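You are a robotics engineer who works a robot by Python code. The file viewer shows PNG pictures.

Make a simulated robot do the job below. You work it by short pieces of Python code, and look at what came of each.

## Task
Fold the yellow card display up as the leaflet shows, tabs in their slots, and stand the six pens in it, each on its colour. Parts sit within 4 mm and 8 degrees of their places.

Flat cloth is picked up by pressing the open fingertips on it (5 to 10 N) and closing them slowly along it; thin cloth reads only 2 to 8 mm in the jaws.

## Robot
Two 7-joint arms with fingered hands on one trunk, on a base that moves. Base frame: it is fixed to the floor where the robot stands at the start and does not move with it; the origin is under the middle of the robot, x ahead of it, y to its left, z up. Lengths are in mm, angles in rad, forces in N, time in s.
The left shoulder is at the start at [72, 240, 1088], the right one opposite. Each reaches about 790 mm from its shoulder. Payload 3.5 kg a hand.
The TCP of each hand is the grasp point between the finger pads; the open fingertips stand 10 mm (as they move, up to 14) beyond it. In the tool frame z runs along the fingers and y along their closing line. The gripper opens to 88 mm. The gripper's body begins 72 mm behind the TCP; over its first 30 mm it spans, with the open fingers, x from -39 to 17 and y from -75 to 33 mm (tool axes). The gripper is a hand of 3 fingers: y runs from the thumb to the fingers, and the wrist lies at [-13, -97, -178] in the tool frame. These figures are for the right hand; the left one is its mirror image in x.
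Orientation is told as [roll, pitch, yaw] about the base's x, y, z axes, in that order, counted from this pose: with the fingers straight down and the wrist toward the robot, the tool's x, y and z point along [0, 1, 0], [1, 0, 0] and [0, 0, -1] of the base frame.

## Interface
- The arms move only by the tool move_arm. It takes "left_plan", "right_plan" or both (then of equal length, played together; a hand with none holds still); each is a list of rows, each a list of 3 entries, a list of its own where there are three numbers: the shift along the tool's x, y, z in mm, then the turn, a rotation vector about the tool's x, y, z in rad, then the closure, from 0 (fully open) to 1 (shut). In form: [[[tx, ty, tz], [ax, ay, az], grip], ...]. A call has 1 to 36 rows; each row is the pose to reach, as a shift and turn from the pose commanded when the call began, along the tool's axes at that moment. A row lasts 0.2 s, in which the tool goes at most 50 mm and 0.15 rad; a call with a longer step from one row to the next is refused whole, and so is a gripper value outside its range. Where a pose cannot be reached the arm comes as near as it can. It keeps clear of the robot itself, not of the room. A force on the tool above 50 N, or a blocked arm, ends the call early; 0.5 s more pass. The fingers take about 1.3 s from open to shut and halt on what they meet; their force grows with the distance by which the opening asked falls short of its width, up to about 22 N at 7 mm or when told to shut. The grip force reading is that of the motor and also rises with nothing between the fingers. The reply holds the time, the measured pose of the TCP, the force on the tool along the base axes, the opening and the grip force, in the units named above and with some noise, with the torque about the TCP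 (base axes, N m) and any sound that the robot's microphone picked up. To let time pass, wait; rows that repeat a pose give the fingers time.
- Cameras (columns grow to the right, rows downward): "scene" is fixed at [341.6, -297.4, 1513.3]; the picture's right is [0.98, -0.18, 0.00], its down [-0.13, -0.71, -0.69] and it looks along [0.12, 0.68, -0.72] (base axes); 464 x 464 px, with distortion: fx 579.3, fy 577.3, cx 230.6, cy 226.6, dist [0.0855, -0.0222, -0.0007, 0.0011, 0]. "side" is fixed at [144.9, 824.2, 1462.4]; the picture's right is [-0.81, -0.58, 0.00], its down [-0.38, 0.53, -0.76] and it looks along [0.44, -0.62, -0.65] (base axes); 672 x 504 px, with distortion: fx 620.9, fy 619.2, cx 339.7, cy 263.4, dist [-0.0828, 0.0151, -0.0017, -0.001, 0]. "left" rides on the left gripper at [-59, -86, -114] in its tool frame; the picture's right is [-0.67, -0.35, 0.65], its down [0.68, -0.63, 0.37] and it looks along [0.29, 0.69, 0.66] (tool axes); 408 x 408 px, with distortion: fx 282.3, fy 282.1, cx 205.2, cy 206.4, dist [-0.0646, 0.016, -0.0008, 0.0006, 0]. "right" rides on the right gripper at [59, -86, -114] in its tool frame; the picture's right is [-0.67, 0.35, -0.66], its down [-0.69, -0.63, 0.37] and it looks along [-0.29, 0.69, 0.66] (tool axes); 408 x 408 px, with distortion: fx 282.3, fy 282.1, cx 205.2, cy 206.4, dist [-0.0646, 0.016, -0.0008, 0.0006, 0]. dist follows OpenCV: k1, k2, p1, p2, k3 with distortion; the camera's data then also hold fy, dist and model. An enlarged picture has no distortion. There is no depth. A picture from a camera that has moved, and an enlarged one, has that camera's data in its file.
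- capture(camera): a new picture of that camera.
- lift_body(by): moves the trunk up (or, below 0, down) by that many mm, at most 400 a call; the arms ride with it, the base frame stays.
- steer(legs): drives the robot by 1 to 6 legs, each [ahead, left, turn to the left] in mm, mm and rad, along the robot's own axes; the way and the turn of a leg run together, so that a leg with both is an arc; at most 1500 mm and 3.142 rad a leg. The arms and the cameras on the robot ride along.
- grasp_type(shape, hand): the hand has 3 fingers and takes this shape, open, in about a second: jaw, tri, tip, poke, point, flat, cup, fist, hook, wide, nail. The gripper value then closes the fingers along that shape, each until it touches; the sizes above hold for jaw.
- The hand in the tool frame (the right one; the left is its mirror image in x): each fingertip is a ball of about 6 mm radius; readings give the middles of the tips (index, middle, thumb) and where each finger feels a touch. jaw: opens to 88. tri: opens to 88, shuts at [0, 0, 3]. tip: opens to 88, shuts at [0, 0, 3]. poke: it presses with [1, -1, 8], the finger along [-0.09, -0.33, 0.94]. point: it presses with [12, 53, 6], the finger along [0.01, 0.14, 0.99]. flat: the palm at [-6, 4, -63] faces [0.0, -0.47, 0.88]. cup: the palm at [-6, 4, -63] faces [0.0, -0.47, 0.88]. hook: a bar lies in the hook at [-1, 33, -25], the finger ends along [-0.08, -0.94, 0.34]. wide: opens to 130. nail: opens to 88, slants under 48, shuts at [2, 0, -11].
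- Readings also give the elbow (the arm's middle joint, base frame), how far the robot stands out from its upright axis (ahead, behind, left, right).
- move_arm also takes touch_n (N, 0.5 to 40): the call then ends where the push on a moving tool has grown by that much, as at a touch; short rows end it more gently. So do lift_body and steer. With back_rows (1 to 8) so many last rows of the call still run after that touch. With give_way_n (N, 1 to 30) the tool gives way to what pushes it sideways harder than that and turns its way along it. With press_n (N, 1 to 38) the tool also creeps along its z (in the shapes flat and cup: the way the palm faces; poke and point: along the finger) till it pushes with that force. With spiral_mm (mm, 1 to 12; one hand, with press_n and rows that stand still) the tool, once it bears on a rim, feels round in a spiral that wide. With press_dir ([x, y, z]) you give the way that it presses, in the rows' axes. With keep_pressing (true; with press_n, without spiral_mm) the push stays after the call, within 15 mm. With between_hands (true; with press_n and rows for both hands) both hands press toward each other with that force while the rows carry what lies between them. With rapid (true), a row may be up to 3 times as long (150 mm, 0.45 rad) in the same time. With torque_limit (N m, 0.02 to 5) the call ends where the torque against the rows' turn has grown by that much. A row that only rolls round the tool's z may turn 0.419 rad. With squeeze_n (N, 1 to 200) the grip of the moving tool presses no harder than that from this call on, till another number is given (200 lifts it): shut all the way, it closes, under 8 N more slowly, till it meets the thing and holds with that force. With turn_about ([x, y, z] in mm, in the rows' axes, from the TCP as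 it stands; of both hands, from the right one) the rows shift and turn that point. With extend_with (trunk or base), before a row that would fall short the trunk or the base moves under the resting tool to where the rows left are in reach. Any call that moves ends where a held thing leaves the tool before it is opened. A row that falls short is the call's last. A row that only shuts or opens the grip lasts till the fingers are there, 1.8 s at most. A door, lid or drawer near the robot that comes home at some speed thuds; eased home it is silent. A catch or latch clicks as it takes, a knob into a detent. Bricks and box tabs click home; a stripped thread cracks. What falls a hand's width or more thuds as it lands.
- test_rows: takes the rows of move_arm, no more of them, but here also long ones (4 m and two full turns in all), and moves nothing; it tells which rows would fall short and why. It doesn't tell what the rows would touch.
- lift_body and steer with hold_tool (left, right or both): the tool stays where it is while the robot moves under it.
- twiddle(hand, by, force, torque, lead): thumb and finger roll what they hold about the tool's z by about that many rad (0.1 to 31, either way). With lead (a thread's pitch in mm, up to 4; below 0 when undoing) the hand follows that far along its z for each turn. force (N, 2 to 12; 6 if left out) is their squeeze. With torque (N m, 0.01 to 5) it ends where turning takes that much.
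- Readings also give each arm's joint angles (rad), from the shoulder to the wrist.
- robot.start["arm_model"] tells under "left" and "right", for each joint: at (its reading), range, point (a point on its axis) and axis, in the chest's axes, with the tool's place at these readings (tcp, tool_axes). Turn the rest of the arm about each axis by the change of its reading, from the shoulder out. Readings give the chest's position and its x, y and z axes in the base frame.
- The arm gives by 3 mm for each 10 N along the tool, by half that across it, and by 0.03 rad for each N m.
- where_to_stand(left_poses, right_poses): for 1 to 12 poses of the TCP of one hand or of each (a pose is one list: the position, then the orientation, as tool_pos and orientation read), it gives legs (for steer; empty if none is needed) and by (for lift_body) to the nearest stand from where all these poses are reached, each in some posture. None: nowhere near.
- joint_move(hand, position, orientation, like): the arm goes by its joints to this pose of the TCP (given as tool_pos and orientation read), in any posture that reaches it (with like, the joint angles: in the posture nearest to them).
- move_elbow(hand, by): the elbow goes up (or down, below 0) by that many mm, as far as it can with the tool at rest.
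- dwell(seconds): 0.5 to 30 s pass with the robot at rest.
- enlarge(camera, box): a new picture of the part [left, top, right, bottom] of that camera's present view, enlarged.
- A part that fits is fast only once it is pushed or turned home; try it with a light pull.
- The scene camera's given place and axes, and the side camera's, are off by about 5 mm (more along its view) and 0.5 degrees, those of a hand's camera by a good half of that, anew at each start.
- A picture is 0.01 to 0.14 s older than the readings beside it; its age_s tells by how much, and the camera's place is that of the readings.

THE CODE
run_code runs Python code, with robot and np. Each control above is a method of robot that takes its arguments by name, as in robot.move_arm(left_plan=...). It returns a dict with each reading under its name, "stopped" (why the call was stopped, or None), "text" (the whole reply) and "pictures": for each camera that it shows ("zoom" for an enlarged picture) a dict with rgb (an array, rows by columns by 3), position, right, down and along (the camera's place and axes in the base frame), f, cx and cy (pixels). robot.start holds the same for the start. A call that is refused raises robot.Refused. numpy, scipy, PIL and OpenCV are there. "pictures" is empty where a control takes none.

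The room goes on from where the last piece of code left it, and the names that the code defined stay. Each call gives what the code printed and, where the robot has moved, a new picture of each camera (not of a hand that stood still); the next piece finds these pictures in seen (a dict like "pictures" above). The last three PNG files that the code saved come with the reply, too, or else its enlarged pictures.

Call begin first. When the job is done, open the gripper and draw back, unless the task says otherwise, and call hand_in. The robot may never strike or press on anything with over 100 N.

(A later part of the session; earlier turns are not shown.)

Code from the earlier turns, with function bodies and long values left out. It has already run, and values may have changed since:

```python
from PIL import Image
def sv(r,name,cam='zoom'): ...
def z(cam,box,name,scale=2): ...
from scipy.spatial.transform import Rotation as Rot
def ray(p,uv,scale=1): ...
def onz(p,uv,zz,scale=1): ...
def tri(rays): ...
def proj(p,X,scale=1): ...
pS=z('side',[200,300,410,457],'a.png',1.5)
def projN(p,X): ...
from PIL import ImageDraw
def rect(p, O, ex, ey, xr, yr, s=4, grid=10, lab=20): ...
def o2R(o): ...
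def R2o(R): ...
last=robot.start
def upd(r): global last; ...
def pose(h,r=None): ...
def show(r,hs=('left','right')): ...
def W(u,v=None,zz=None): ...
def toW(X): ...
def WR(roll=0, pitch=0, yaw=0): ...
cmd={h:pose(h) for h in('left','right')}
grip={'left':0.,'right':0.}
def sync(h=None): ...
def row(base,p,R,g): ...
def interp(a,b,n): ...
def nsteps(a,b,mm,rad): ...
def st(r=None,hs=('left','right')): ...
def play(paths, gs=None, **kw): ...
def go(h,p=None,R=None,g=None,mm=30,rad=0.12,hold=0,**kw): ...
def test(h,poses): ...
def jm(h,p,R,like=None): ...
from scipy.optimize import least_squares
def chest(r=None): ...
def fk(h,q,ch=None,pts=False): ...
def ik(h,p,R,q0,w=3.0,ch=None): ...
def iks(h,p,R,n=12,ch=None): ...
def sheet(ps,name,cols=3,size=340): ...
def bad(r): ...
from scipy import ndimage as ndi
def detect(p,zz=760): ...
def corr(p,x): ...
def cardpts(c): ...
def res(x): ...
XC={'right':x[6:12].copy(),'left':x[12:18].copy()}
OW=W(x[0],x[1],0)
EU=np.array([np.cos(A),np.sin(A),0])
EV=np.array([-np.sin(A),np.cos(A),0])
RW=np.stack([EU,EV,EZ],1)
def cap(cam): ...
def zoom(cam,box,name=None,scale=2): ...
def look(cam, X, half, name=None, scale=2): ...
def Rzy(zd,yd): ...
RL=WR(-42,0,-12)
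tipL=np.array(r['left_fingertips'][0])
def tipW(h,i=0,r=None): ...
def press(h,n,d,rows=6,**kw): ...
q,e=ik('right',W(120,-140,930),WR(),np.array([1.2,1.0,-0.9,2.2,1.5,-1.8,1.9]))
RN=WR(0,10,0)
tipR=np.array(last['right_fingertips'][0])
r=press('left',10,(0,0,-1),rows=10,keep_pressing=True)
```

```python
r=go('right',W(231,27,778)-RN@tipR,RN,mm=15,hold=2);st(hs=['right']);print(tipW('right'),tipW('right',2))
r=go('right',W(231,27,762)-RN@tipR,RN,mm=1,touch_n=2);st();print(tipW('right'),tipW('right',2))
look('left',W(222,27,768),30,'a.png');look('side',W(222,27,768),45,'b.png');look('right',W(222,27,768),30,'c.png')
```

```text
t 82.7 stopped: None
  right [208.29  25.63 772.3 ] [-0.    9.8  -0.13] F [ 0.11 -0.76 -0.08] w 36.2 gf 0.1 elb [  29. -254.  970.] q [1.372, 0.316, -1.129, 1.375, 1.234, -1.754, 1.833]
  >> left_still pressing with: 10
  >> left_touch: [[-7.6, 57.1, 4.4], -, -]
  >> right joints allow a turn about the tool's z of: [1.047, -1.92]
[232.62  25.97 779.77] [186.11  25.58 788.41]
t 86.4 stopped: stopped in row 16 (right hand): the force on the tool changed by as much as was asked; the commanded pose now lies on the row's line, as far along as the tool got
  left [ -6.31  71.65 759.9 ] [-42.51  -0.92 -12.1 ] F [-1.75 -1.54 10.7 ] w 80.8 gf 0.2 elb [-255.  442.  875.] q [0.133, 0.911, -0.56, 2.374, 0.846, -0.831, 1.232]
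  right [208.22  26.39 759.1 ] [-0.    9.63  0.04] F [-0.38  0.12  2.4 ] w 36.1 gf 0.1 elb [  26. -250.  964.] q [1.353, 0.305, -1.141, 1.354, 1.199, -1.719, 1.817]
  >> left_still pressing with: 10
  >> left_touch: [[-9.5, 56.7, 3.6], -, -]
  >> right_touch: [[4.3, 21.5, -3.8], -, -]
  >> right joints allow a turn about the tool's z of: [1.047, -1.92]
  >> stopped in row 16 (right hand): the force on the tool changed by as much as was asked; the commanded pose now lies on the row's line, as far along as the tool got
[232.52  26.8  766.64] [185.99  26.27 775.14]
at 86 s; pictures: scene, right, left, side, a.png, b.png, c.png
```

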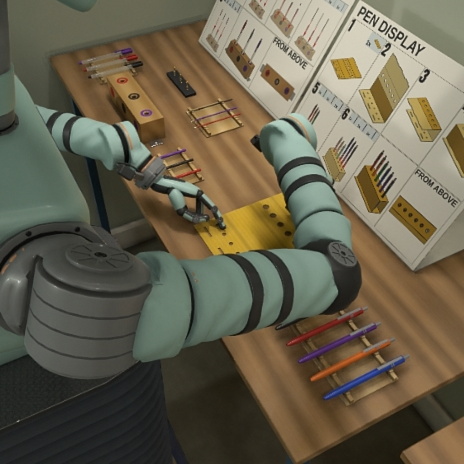

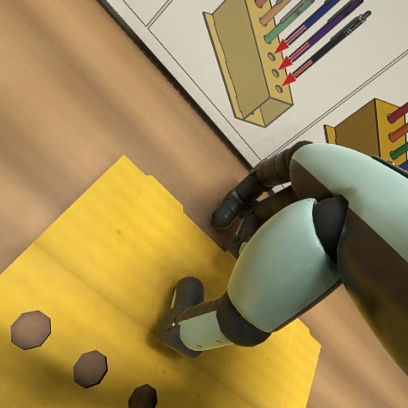

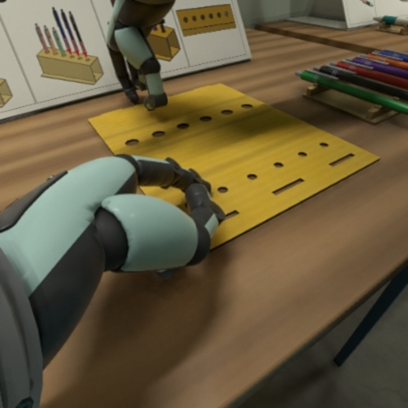

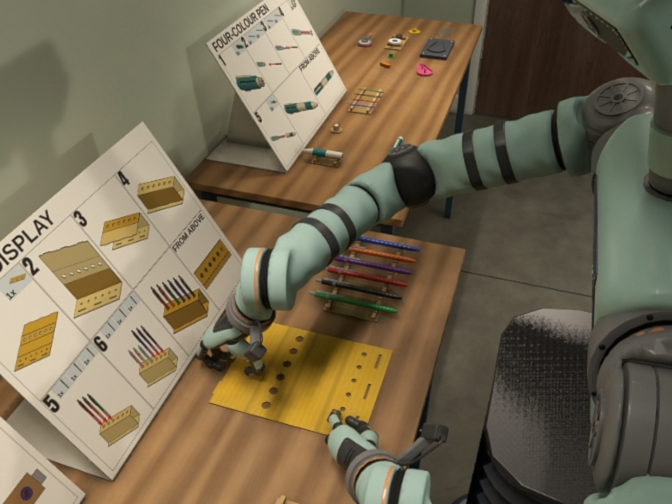

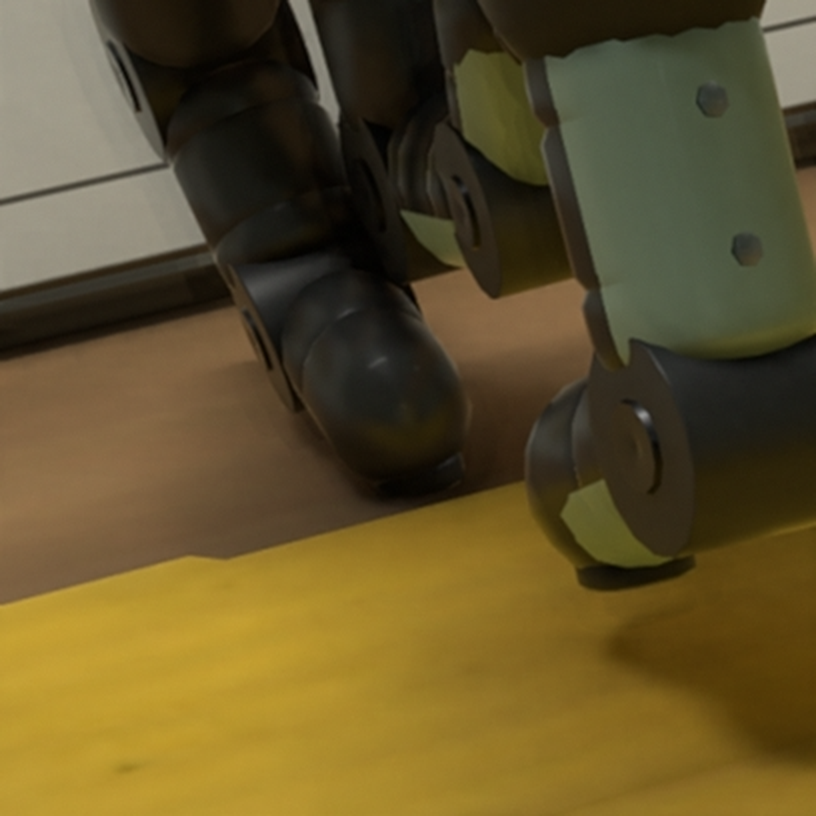

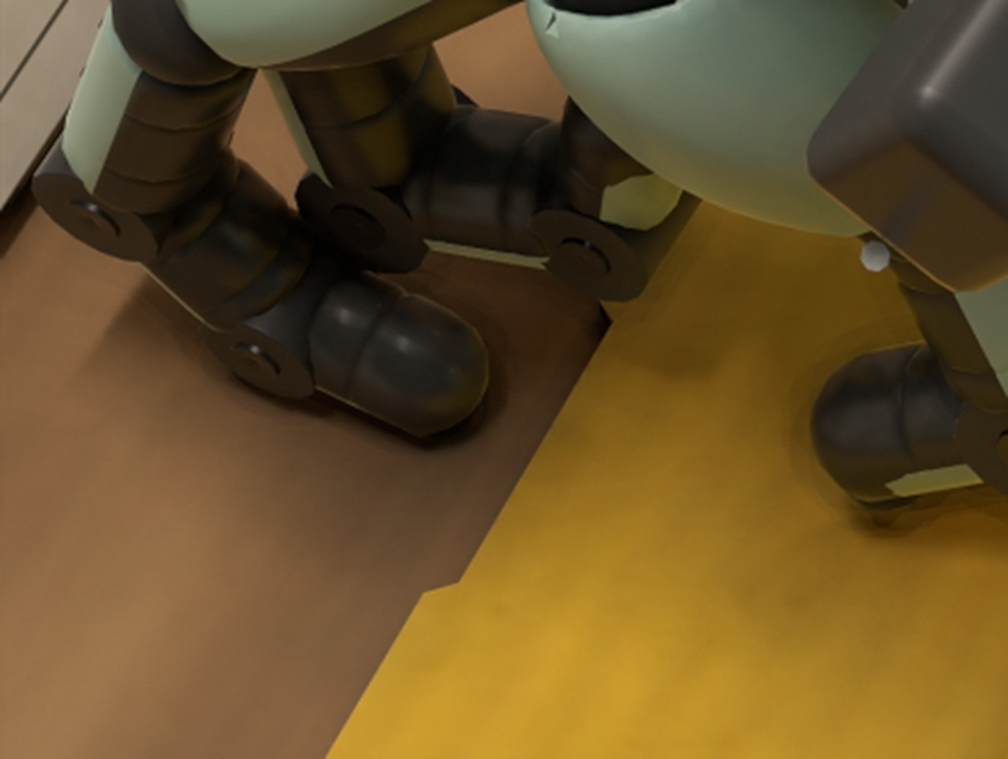

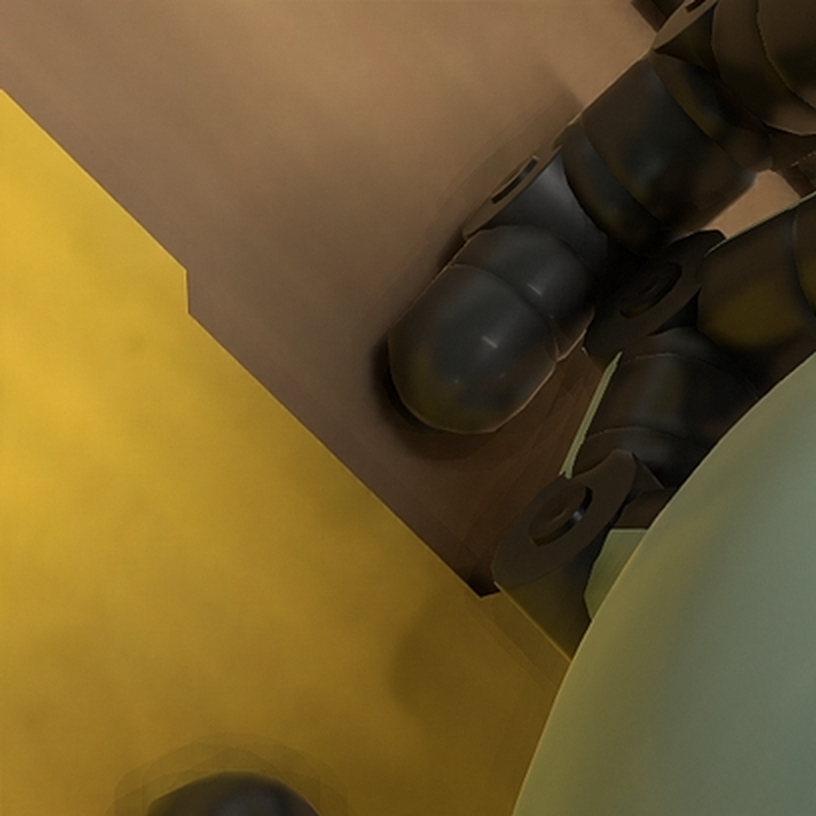

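```python
def F(h,sec=0.5):
    r=upd(robot.dwell(seconds=sec));return RW.T@np.array(r[h+'_mean force'])
def rel(h,d,**kw): return go(h,cmd[h][0]+RW@np.array(d,float),**kw)
for i in range(7):
    r=rel('right',(-2,0,0),mm=1,hold=3)
    print(tipW('right'),RW.T@np.array(r['right_mean force']),r.get('right_touch'),RW.T@np.array(r['left_mean force']) if 'left_mean force' in r else '')
    if abs((RW.T@np.array(r['right_mean force']))[0])>3.5: break
look('left',W(222,27,768),30,'a.png');look('side',W(222,27,768),45,'b.png');look('right',W(222,27,768),30,'c.png')
```

```text
[232.24  27.49 765.65] [ 0.78 -0.41  3.8 ] [[3.6, 22.0, -4.5], None, None] [-1.31 -0.37 10.39]
[228.63  26.25 765.58] [-0.08 -0.06  0.87] [[3.8, 20.9, -3.5], None, None] [-0.75 -0.99 10.31]
[227.45  26.09 766.78] [0.47 0.61 2.24] [[3.6, 21.2, -4.4], None, None] [-0.68 -0.4  10.41]
[224.3   26.81 765.23] [ 1.2  -0.16  3.02] [[3.6, 22.0, -4.2], None, None] [-0.3  -0.58  9.89]
[223.85  27.37 765.4 ] [2.16 0.41 3.2 ] [[1.7, 20.3, -5.2], None, None] [-0.77 -0.98 10.56]
[224.18  27.15 766.07] [4.56 1.24 3.95] [[1.2, 22.0, -4.8], None, None] [-0.6  -0.51 10.17]
at 93 s; pictures: scene, right, side, a.png, b.png, c.png
```

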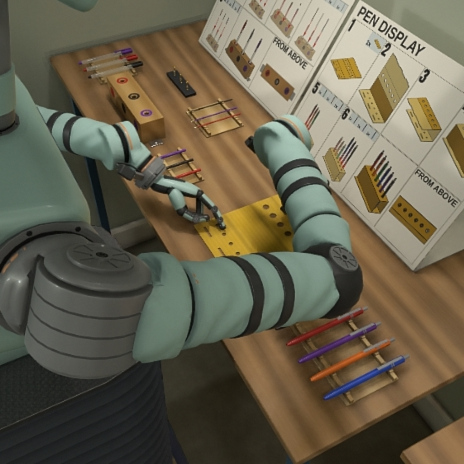

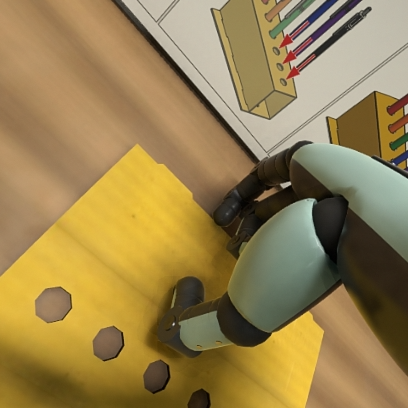

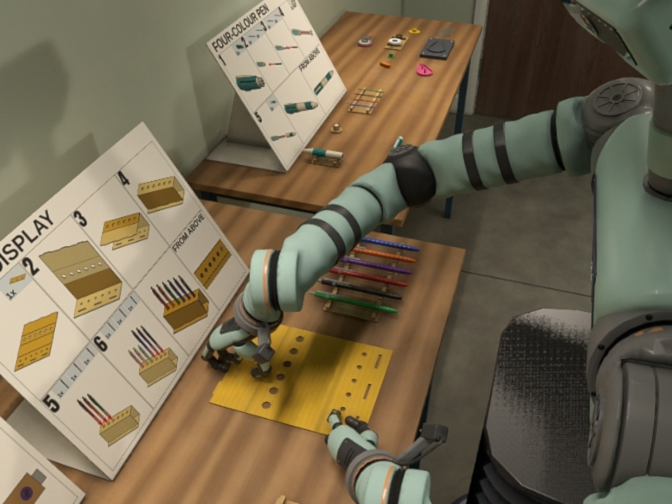

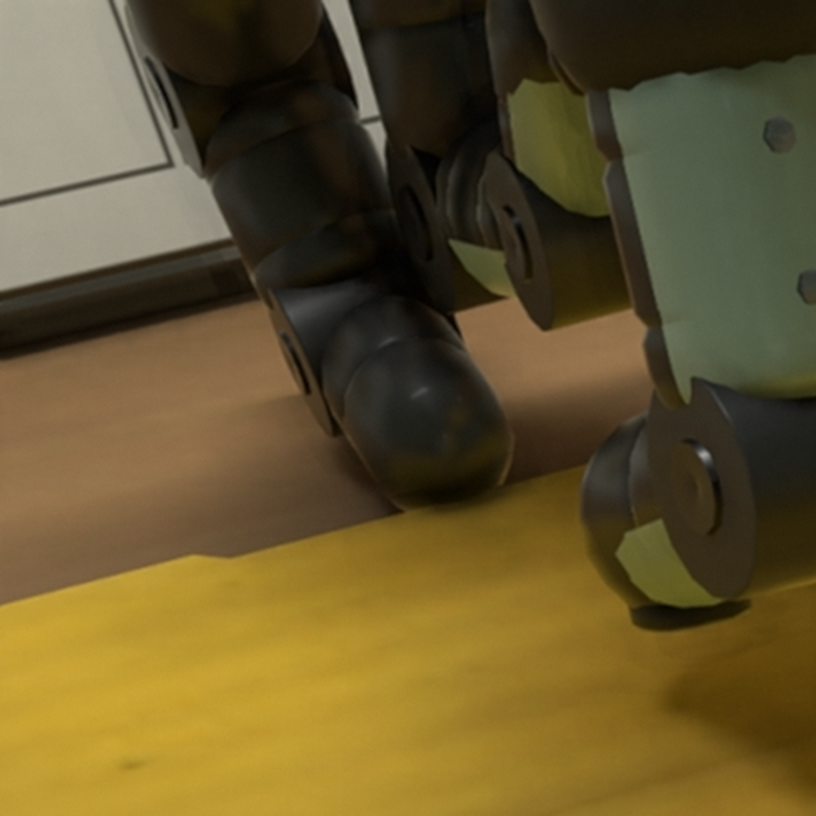

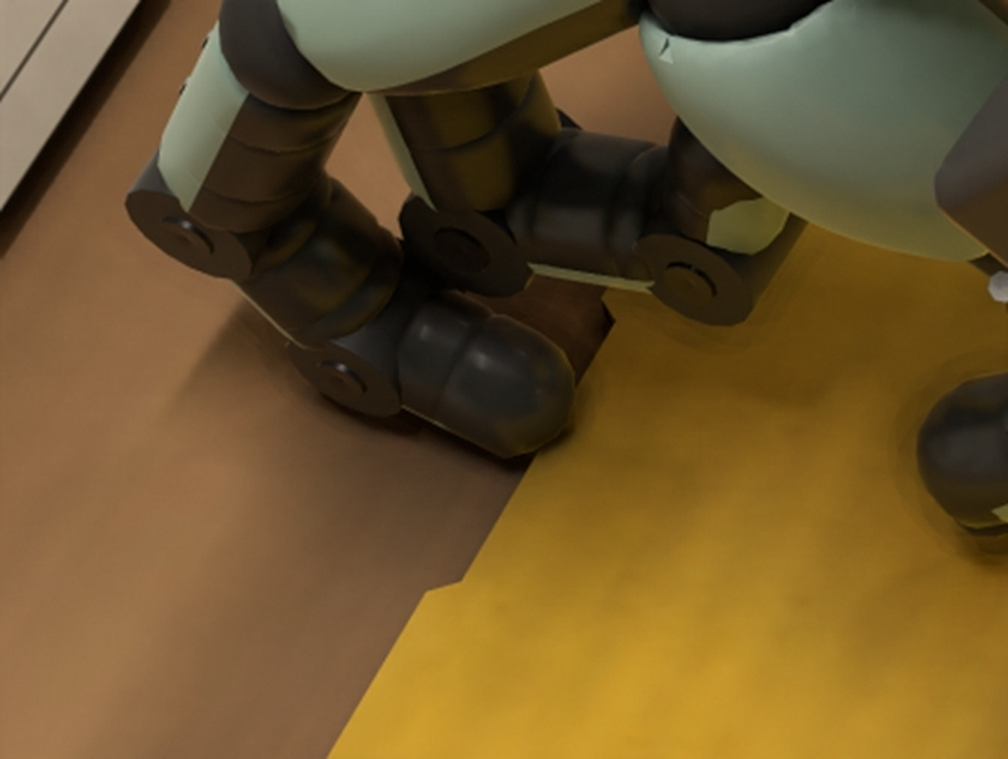

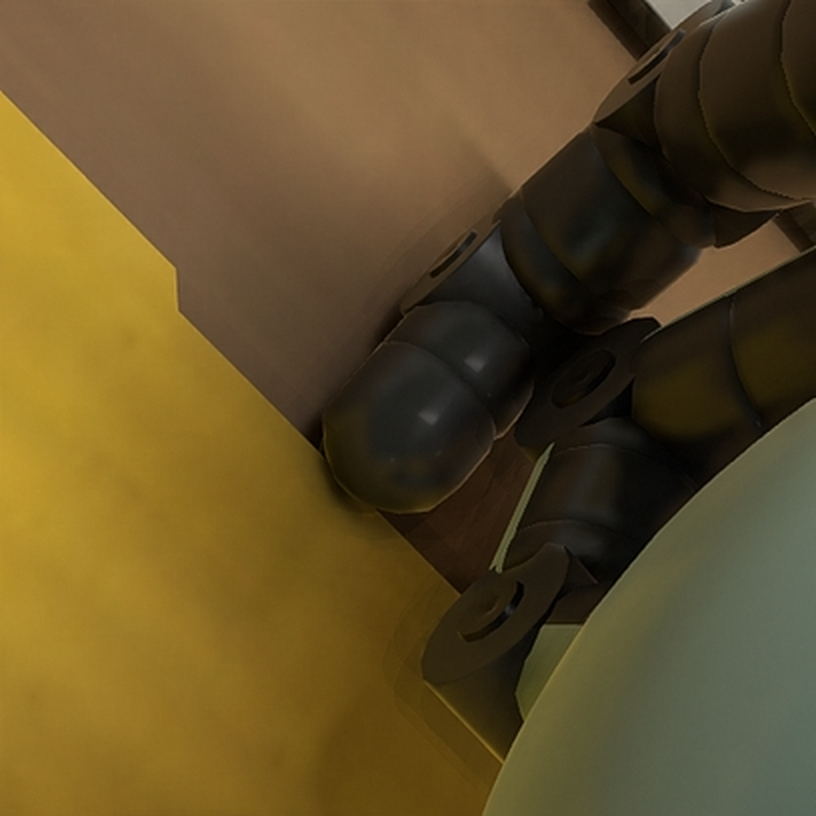

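```python
for i in range(5):
    r=rel('right',(-0.3,0,1.6),mm=0.6,hold=3)
    print(tipW('right'),RW.T@np.array(r['right_mean force']),r.get('right_touch'),RW.T@np.array(r['left_mean force']) if 'left_mean force' in r else '')
look('left',W(222,27,768),30,'a.png');look('side',W(200,50,768),75,'b.png');look('right',W(222,27,768),30,'c.png')
```

```text
[222.    26.66 767.29] [ 5.51 -0.78  0.06] [[-2.0, 21.7, -4.7], None, None] [-1.28  0.15 10.26]
[220.72  23.82 770.84] [ 6.29 -1.67 -0.28] [[-2.0, 20.2, -5.4], None, None] [-2.85  0.91 10.63]
[219.76  26.35 769.51] [ 5.96 -0.9  -0.04] [[-2.1, 20.6, -5.3], None, None] [-3.92  0.27  9.11]
[220.18  27.13 772.46] [ 5.57 -1.51 -0.07] [[-3.4, 21.2, -5.2], None, None] [-3.38  0.75  9.45]
[219.07  26.26 773.62] [ 6.03 -0.85 -0.11] [[-3.1, 20.6, -4.6], None, None] [-2.17  0.16  9.22]
at 101 s; pictures: scene, right, side, a.png, b.png, c.png
```

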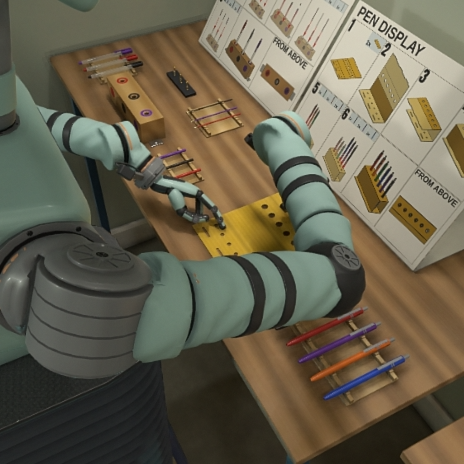

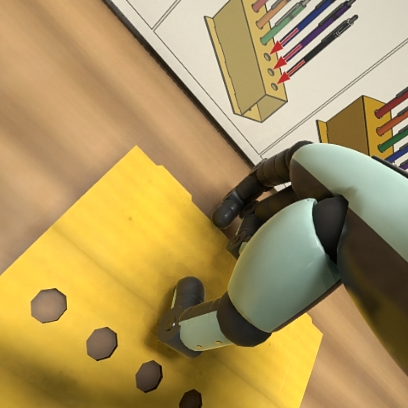

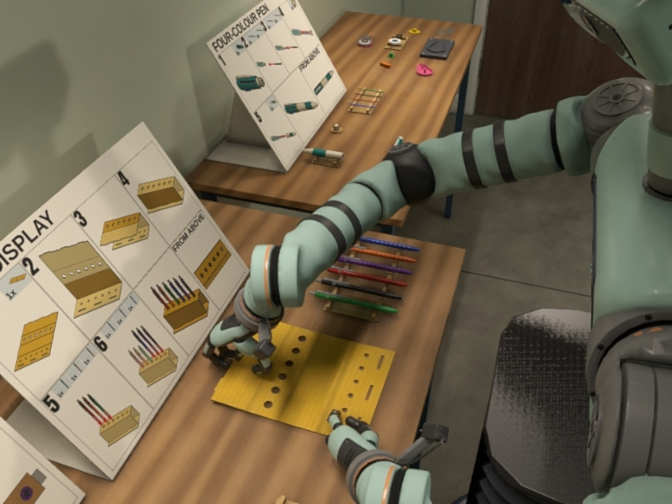

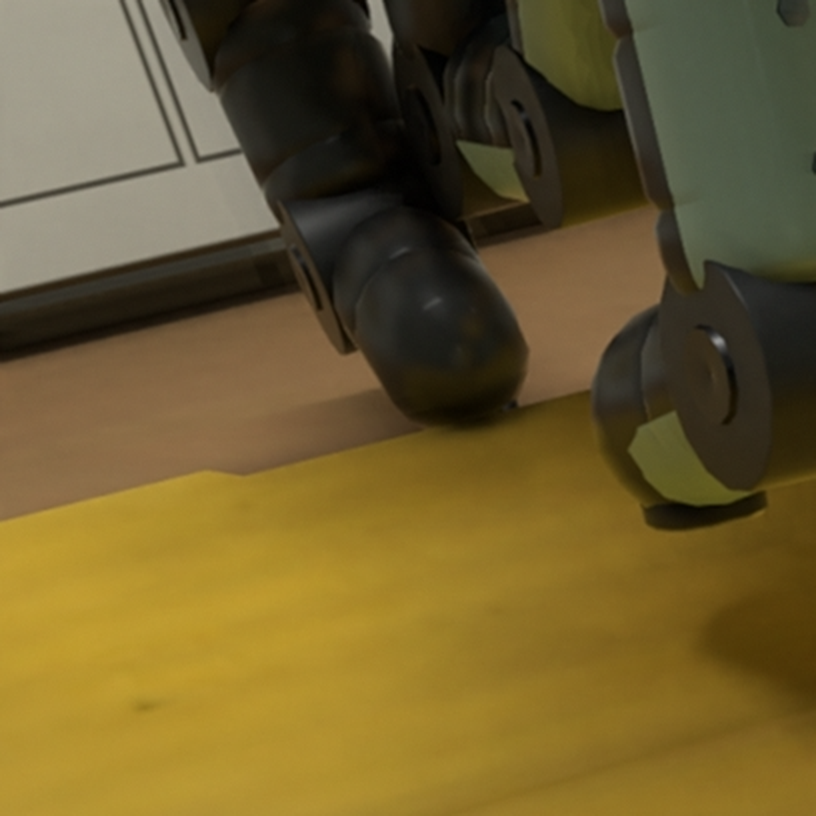

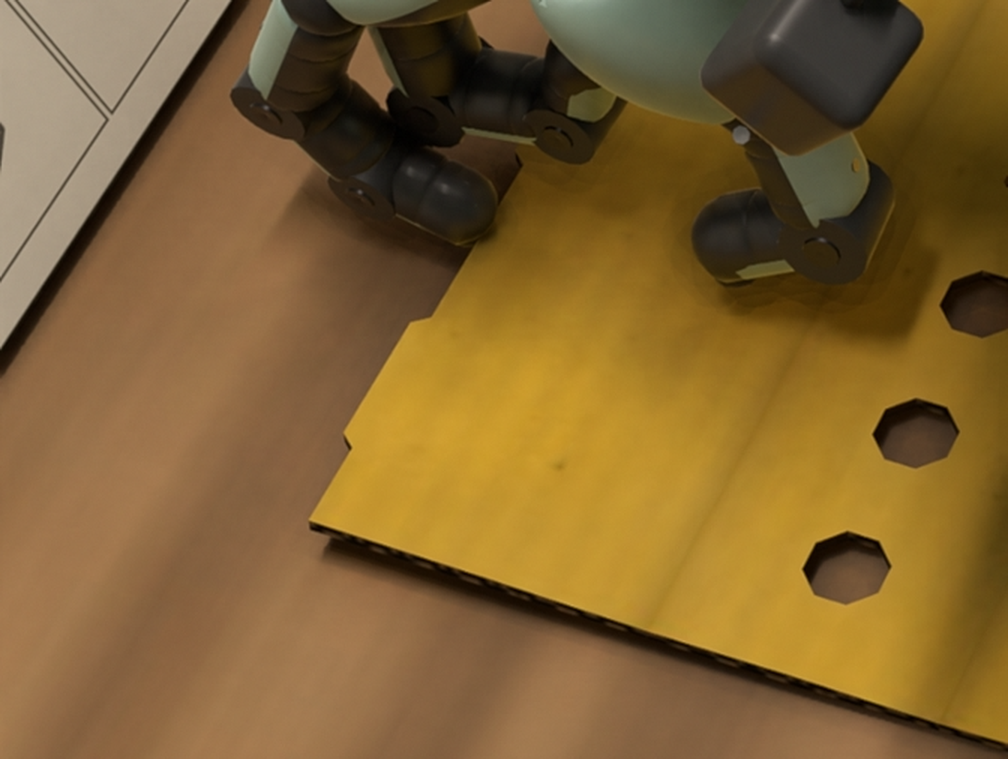

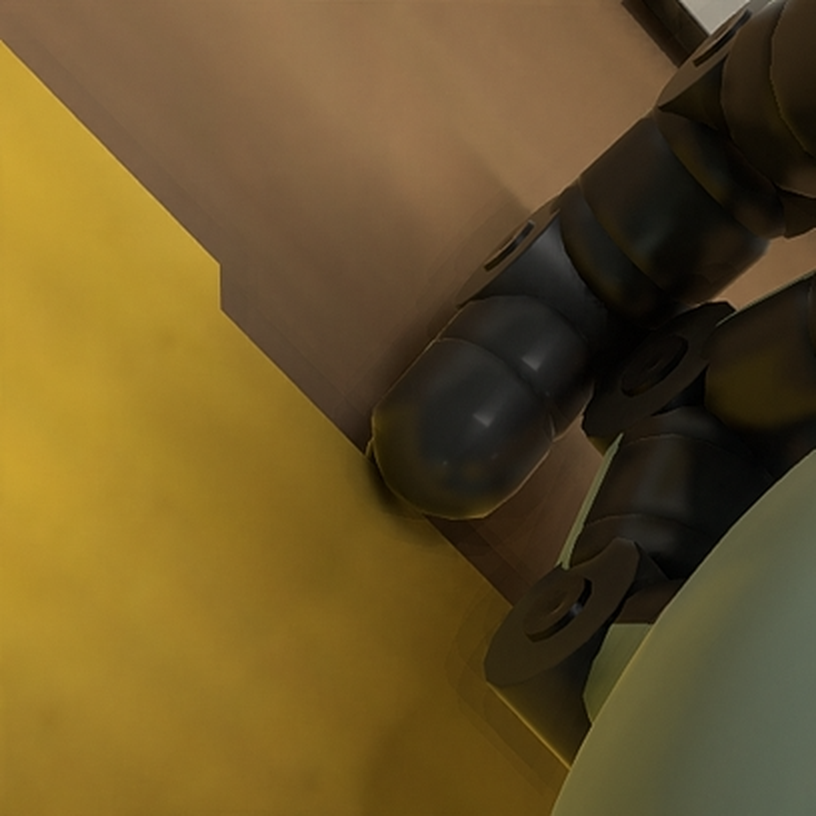

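```python
q=corr(pS,XC['side']);im=rect(q,W(0,0,762.2),EU,EV,(-10,230),(-95,95),s=10,grid=0);a_=np.array(im).astype(float)
def edges1d(prof,x0,s,thr=0.3):
    g=ndi.gaussian_filter1d(prof,2,order=1);m=np.abs(g).max();out=[]
    for i in range(1,len(g)-1):
        if abs(g[i])>thr*m and abs(g[i])>=abs(g[i-1]) and abs(g[i])>abs(g[i+1]): out.append(round(x0+i/s,1))
    return out
Y=a_[...,1]-a_[...,2]
for v in(0,13,26,57,-57,-65): print('v',v,edges1d(Y[int((95-v)*10)-5:int((95-v)*10)+5].mean(0),-10,10))
for u in(16,39,141.5,100,221): print('u',u,[-e for e in edges1d(Y[:,int((u+10)*10)-5:int((u+10)*10)+5].mean(1),-95,10)])
G=ndi.gaussian_filter1d(a_[200:1700,:,1].mean(0),2)
for c in(62,118,164): i=np.argmin(G[(c+5)*10:(c+15)*10]);print(c-5+i/10)
```

```text
v 0 [-0.4, 13.4, 17.6, 222.3]
v 13 [-0.3, 13.4, 17.6, 35.4, 42.4, 135.7, 147.7, 220.1]
v 26 [-0.4, 219.7]
v 57 [-0.4, 13.4, 17.6, 222.3]
v -57 [-0.3, 13.4, 17.6, 222.2]
v -65 [-0.3, 13.4, 17.7, 35.5, 42.5, 135.7, 147.8, 222.3]
u 16 [86.9, 86.1, 72.5, 44.8, 14.1, -13.5, -44.4, -71.8, -85.7]
u 39 [86.0, 69.1, 62.3, 42.9, 36.2, 16.7, 9.9, -9.5, -16.2, -35.8, -42.3, -61.9, -68.5, -85.7]
u 141.5 [86.2, 71.6, 59.9, 45.4, 33.7, 19.2, 7.5, -7.0, -18.8, -33.2, -45.0, -59.3, -71.0, -85.6]
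u 100 [86.2, -85.5]
u 221 [70.6, 46.4, 12.4, -12.0, -46.2, -70.5, -71.0]
62.0
118.3
164.9
at 101 s; pictures: none, as the robot has not moved
```

```python
CR=[62.0,118.3,164.9];ZT=760.3;TH=1.9;HW=85.8
VH=np.array([2.5,1.5,.5,-.5,-1.5,-2.5])*26.2
def cp(s,u,v,n=0.):
    # s=(du,dv,yaw deg,a1,a2,a3 deg); flat coords u,v; n = offset from mid plane to the inner face
    u=np.atleast_1d(np.array(u,float));v=np.broadcast_to(np.array(v,float),u.shape);n=np.broadcast_to(np.array(n,float),u.shape)
    a=np.radians(np.r_[0,np.cumsum(s[3:6])]);b=np.r_[0,CR];L=np.diff(b)
    ox=np.r_[0,np.cumsum(L*np.cos(a[:3]))];oz=np.r_[0,np.cumsum(L*np.sin(a[:3]))]
    k=np.searchsorted(CR,u,side='left');d=u-b[k]
    X=ox[k]+d*np.cos(a[k])-n*np.sin(a[k]);Z=oz[k]+d*np.sin(a[k])+n*np.cos(a[k])
    y=np.radians(s[2]);P=np.stack([s[0]+X*np.cos(y)-v*np.sin(y),s[1]+X*np.sin(y)+v*np.cos(y),ZT+TH/2+Z],-1)
    return OW+P@RW.T
def cnorm(s,u): return cp(s,u,0,1)-cp(s,u,0,0)
def outline():
    E=[]
    def poly(pts,close=False):
        pts=list(pts)+([pts[0]] if close else [])
        for a,b in zip(pts[:-1],pts[1:]): E.append((a,b))
    for sg in(1,-1): poly([(u,sg*HW) for u in(-0.4,*CR,219.7)])
    poly([(-0.4,-HW),(-0.4,HW)])
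    pts=[(219.7,-HW)]
    for c in(-58.4,0,58.4): pts+=[(219.7,c-13.5),(222.3,c-11.8),(222.3,c+11.8),(219.7,c+13.5)]
    poly(pts+[(219.7,HW)])
    for c in(-58.4,0,58.4): poly([(13.4,c-13.8),(17.6,c-13.8),(17.6,c+13.8),(13.4,c+13.8)],True)
    for u,rr in((39,3.6),(141.7,6.1)):
        for v in VH: poly([(u+rr*np.cos(t),v+rr*np.sin(t)) for t in np.arange(8)*np.pi/4],True)
    return E
OUT=outline();CRE=[((u,-HW),(u,HW)) for u in CR]
def overlay(p,s,name=None,scale=2):
    im=Image.fromarray(p['rgb']);scale=scale if im.width<600 else scale*0.75
    im=im.resize((int(im.width*scale),int(im.height*scale)),Image.LANCZOS);d=ImageDraw.Draw(im)
    for E,col in((OUT,(255,0,255)),(CRE,(0,255,255))):
        for a,b in E:
            um=(a[0]+b[0])/2;sg=np.sign((p['position']-cp(s,um,0)[0])@cnorm(s,um)[0])
            t=np.linspace(0,1,8);uv=(projN(p,cp(s,a[0]+(b[0]-a[0])*t,a[1]+(b[1]-a[1])*t,sg*TH/2))+0.5)*scale-0.5
            if np.abs(uv).max()<4000: d.line([tuple(q) for q in uv],fill=col,width=1)
    if name: im.save(name)
    return im
SM=[]
for a,b in OUT:
    a=np.array(a);b=np.array(b);L=np.linalg.norm(b-a);n=max(1,int(L/4))
    for t in (np.arange(n)+0.5)/n: SM.append(np.r_[a+(b-a)*t,(b-a)/L])
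SM=np.array(SM)
def yellow(p):
    a=p['rgb'].astype(np.float32);return ndi.gaussian_filter((a[...,1]-a[...,2])/(a[...,1]+25)*np.clip((a[...,0]-a[...,2])/25,0,1),0.7)
def visible(p,s,X,U):
    ok=np.ones(len(X),bool);o=p['position'];b=[-0.4,*CR,220.5];k=np.searchsorted(CR,U)
    for j in range(4):
        A0=cp(s,b[j]+1e-3,0)[0];e1=cp(s,b[j+1]-1e-3,0)[0]-A0;L=np.linalg.norm(e1);e1/=L;e2=cp(s,b[j]+1e-3,1)[0]-A0;n=np.cross(e1,e2)
        t=((A0-o)@n)/((X-o)@n+1e-9);H=o+(X-o)*t[:,None]-A0
        ok&=~((k!=j)&(t>0)&(t<0.995)&(H@e1>0)&(H@e1<L)&(np.abs(H@e2)<HW))
    return ok
def fitcard(ps,s0,ranges=(6,4,2.5,1.5,1.5),free=range(6),verbose=True):
    s=np.array(s0,float);free=list(free);Ys=[yellow(p) for p in ps]
    for rg in ranges:
        obs=[]
        for p,Y in zip(ps,Ys):
            sg=np.sign(((p['position']-cp(s,SM[:,0],SM[:,1]))*cnorm(s,SM[:,0])).sum(1))*TH/2
            X=cp(s,SM[:,0],SM[:,1],sg);uv=projN(p,X);tn=projN(p,cp(s,SM[:,0]+SM[:,2]*0.3,SM[:,1]+SM[:,3]*0.3,sg))-uv
            tn/=np.linalg.norm(tn,axis=1)[:,None]+1e-9;nn=np.stack([-tn[:,1],tn[:,0]],1)
            dep=(X-p['position'])@p['along'];pxmm=p['f']/dep;ts=np.linspace(-1,1,41)
            Q=uv[:,None]+nn[:,None]*(ts[None,:]*(rg*pxmm)[:,None])[...,None]
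            Qa,Qb=Q+nn[:,None]*1.2,Q-nn[:,None]*1.2
            smp=lambda Q:ndi.map_coordinates(Y,[Q[...,1],Q[...,0]],order=1,mode='nearest')
            ya,yb=smp(Qa),smp(Qb);g=np.abs(ya-yb)*(np.maximum(ya,yb)>0.42)*(np.minimum(ya,yb)>0.05)*(1-0.4*ts**2);i=g.argmax(1);gm=g.max(1)
            h,w=Y.shape;ok=(gm>0.09)&(dep>20)&(uv[:,0]>3)&(uv[:,0]<w-3)&(uv[:,1]>3)&(uv[:,1]<h-3)&(i>0)&(i<40)&visible(p,s,X,SM[:,0])
            obs.append((p,ok,sg[ok],Q[np.arange(len(i)),i][ok],nn[ok],pxmm[ok]))
        def f(y):
            t=s.copy();t[free]=y
            return np.concatenate([((projN(p,cp(t,SM[ok,0],SM[ok,1],sg))-q)*nn).sum(1)/k for p,ok,sg,q,nn,k in obs if ok.any()]+[(y-s[free])*0.02])
        so=least_squares(f,s[free],loss='cauchy',f_scale=rg/4);s[free]=so.x
    if verbose: print('card',s,'n',[int(o[1].sum()) for o in obs],'med',np.median(np.abs(so.fun)).round(2))
    return s
def views(c=None,half=140,cams=('side','left','right','scene')):
    c=W(70,0,790) if c is None else c
    return [look(k,c,half) if k in('side','scene') else cap(k) for k in cams]
ps=views(W(110,0,770),170)
S_=fitcard(ps,[-2,0,-1.5,2,0,0])
overlay(ps[0],S_,'a.png');overlay(ps[1],S_,'b.png');overlay(ps[2],S_,'c.png')
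```

```text
card [-3.91  0.28 -0.33  1.64  1.    1.77] n [258, 234, 82, 138] med 0.3
at 101 s; pictures: a.png, b.png, c.png
```

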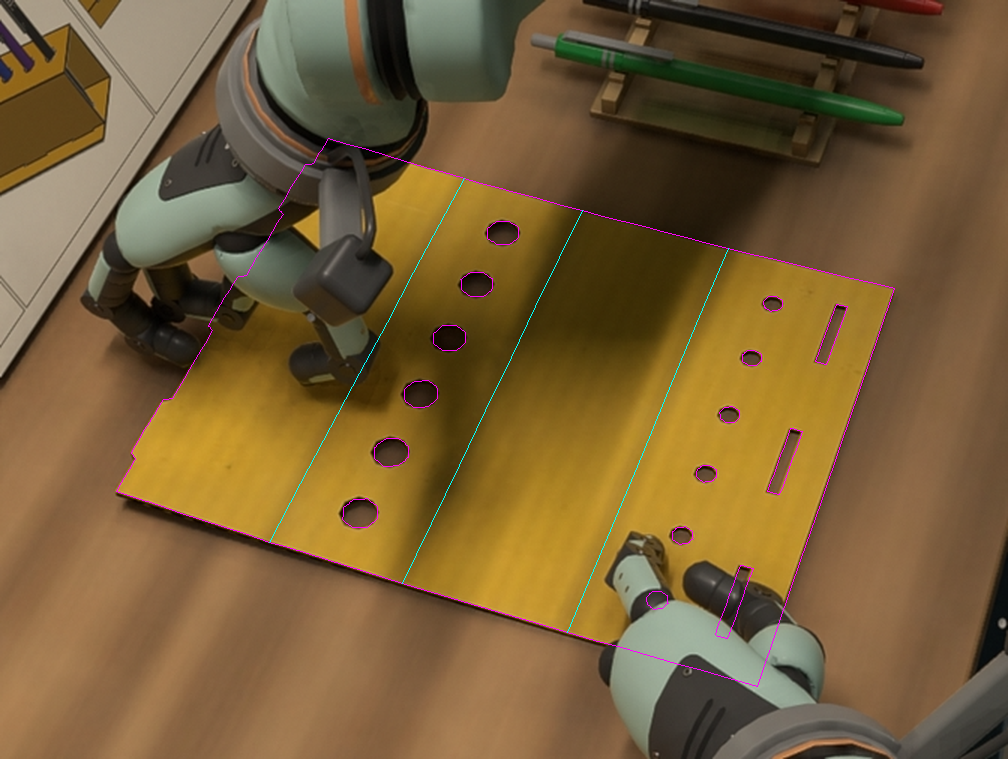

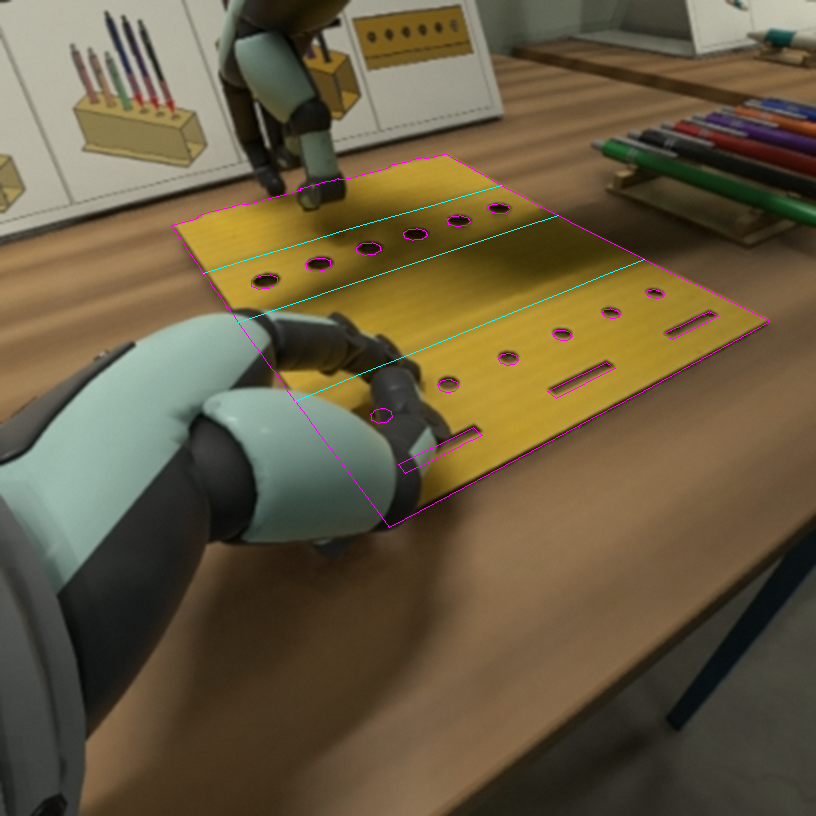

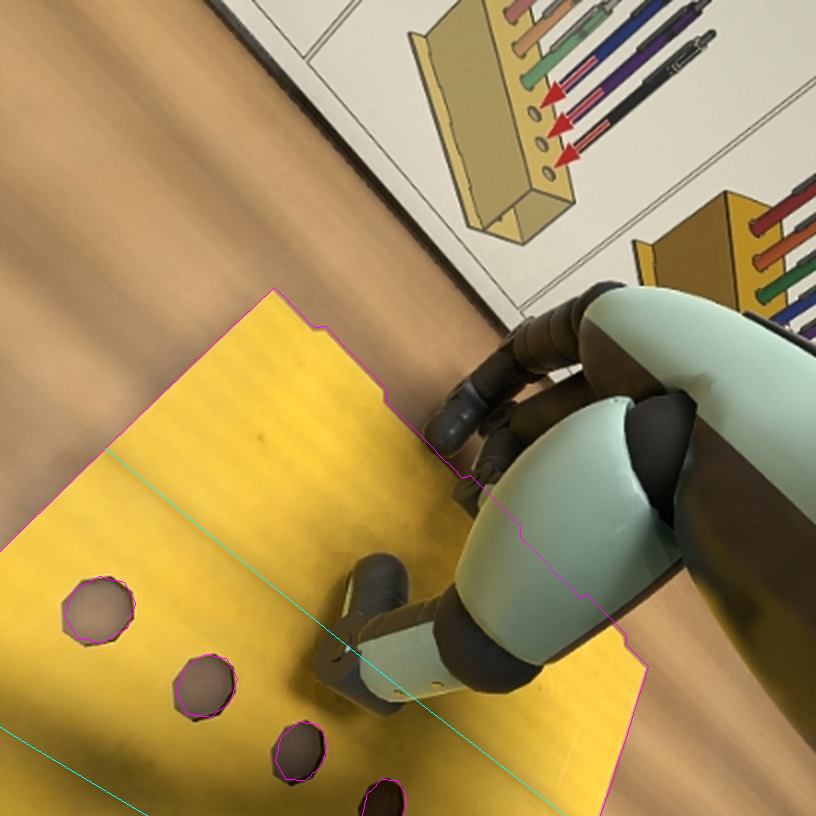

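```python
def rotabout(P,c,axis,deg,turn=1.0):
    Q=Rot.from_rotvec(np.array(axis)*np.radians(deg)).as_matrix();Q2=Rot.from_rotvec(np.array(axis)*np.radians(deg*turn)).as_matrix()
    return Q,Q2
def arc_step(h,c,axis,deg,tip,dr=0,turn=1.0,n=4,hold=3):
    p,R=cmd[h];X=p+R@tip;P=[]
    for t in np.arange(1,n+1)/n:
        Q,Q2=rotabout(None,c,axis,deg*t,turn);d=X-c;ax=axis*(d@axis);rad=d-ax;rad=rad*(1+dr*t/np.linalg.norm(rad))
        Xn=c+ax+Q@rad;Rn=Q2@R;P.append((Xn-Rn@tip,Rn))
    return play({h:P+[P[-1]]*hold})
c1=cp(S_,62,0)[0];AX=-(cp(S_,62,1)[0]-c1);nail=np.array([0.5,20.5,-5])
def polar(h,tip,c):
    p,R=pose(h);d=RW.T@(p+R@tip-c);ang=np.arctan2(d[2],d[0]);f=RW.T@np.array(last.get(h+'_mean force',last[h+'_contact_force']))
    return np.degrees(ang),np.hypot(d[0],d[2]),f[0]*np.cos(ang)+f[2]*np.sin(ang),-f[0]*np.sin(ang)+f[2]*np.cos(ang)
dr=0.7
for i in range(6):
    r=arc_step('right',c1,AX,3,nail,dr=dr)
    a,rad,fr,ft=polar('right',nail,c1);print(np.array([a,rad,fr,ft]),r.get('right_touch'),RW.T@np.array(r['left_mean force']))
    dr=float(np.clip((fr-4)/2.0,-1.5,1))
    if fr<1 or bad(r): break
ps=views(W(110,0,790),170)
S_=fitcard(ps,[S_[0],S_[1],S_[2],a-2,2,2])
overlay(ps[0],S_,'a.png');overlay(ps[1],S_,'b.png');look('right',pose('right')[0]+pose('right')[1]@nail,30,'c.png')
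```

```text
[  5.69 158.02   4.18  -0.17] [[-3.0, 19.9, -6.4], None, None] [-1.98  0.81  9.68]
[  8.54 156.03   2.17  -0.46] [[-3.8, 21.1, -5.0], None, None] [-2.13  0.87  9.77]
[ 11.7  156.16   0.14   0.34] None [-2.2   0.13  9.7 ]
card [ -4.83   0.08  -0.46  -0.27  35.43 -23.33] n [169, 137, 26, 109] med 0.29
at 106 s; pictures: scene, right, side, a.png, b.png, c.png
```

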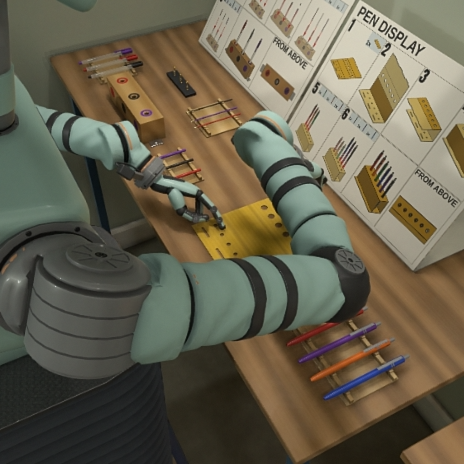

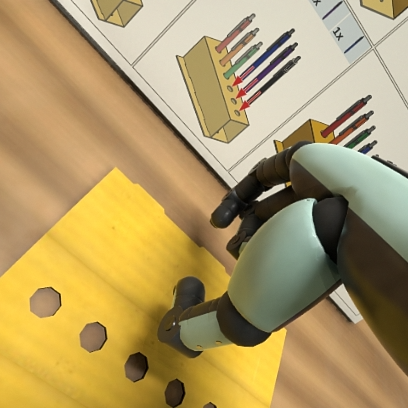

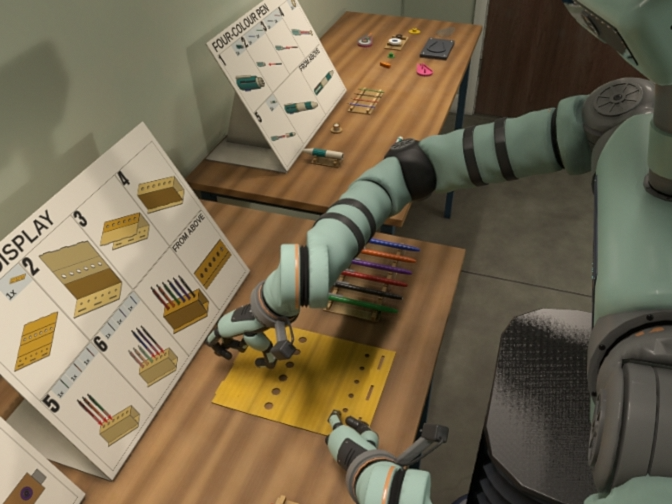

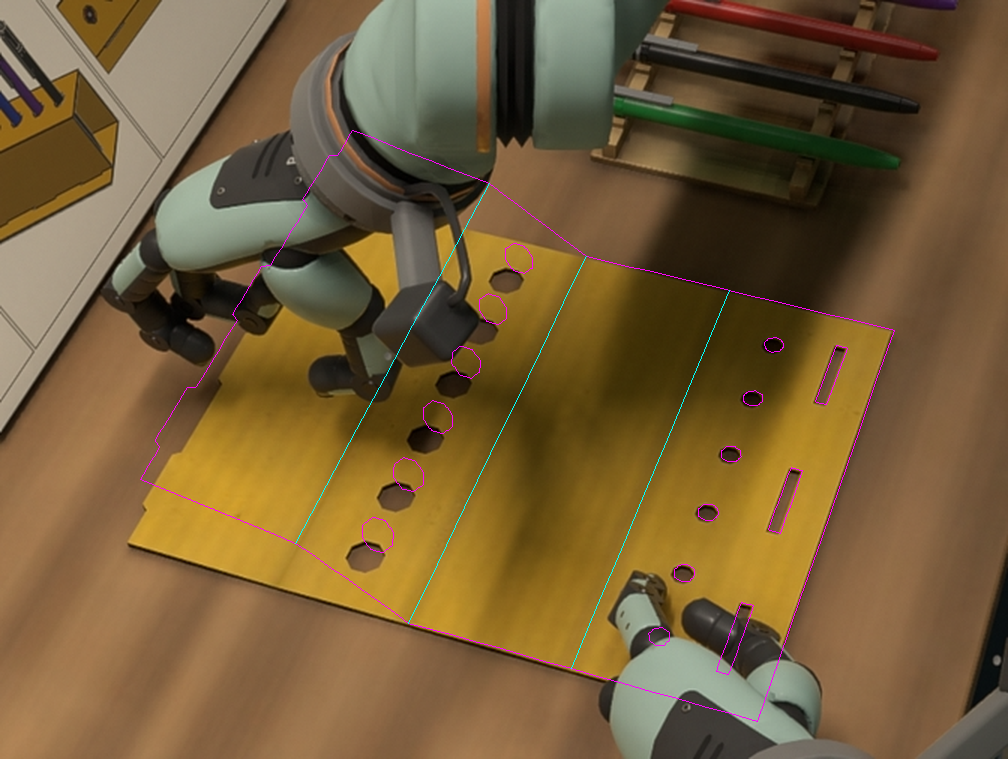

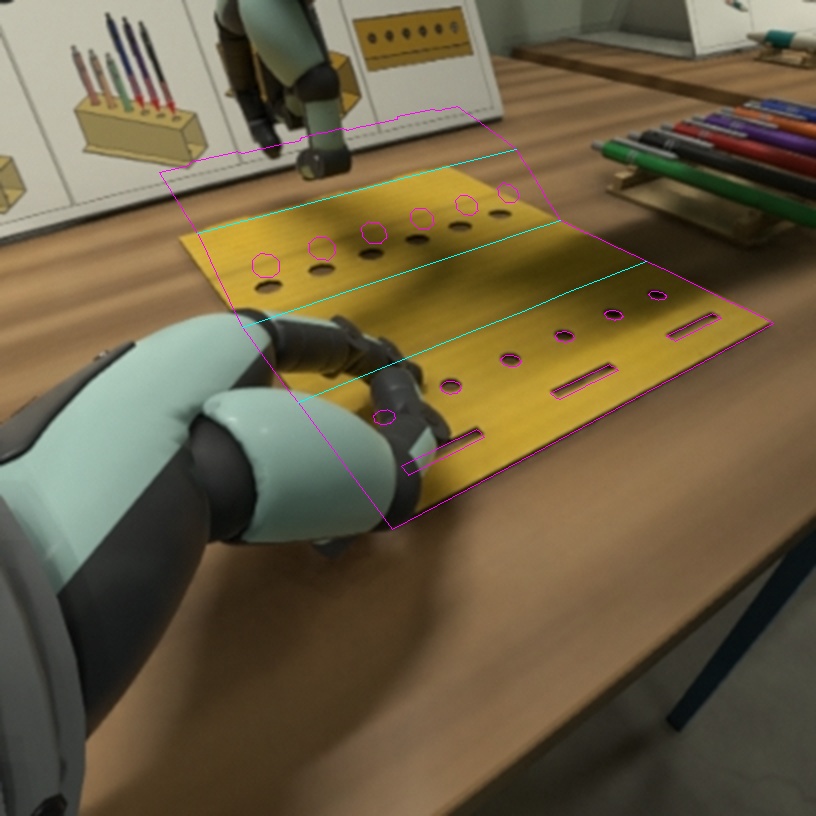

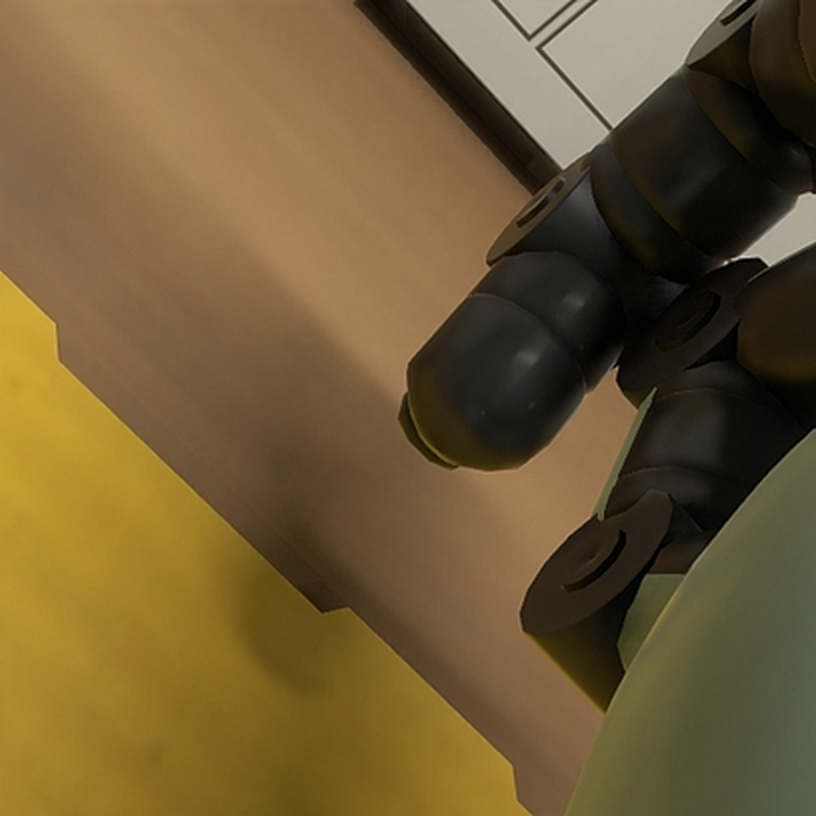

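```python
S_=fitcard(ps,[-4.8,0,-0.4,0,0,0])
RN=WR(0,9,0)
r=go('right',W(226,30,800)-RN@tipR,RN,mm=10)
r=go('right',W(224,30,773)-RN@tipR,RN,mm=10,hold=2)
r=go('right',W(224,30,761)-RN@tipR,RN,mm=1,touch_n=2);print(tipW('right'),r.get('right_touch'))
r=rel('right',(0,0,-0.3),hold=3);print(tipW('right'),RW.T@np.array(r['right_mean force']))
for i in range(7):
    r=rel('right',(-1.5,0,0),mm=0.8,hold=3)
    f=RW.T@np.array(r['right_mean force']);print(tipW('right'),f,r.get('right_touch'))
    if f[0]>3.2: break
```

```text
card [-4.77  0.14 -0.38  0.21 -0.33  2.34] n [258, 255, 90, 143] med 0.3
[223.58  31.38 766.13] [[4.0, 21.1, -4.2], None, None]
[223.48  30.86 765.24] [-0.17  0.36  2.32]
[222.74  30.49 766.11] [-0.31  0.18  1.41] [[4.2, 22.5, -4.9], None, None]
[220.47  29.47 766.17] [ 0.71 -0.48  2.62] [[4.4, 21.7, -4.4], None, None]
[218.92  30.   766.33] [ 0.66 -0.25  0.72] [[-1.4, 20.9, -5.8], None, None]
[219.14  29.45 767.45] [2.51 0.04 1.31] [[0.0, 22.7, -5.0], None, None]
[218.45  29.51 765.21] [ 5.43 -0.27  1.28] [[-1.4, 22.2, -6.3], None, None]
at 118 s; pictures: scene, right, left, side
```

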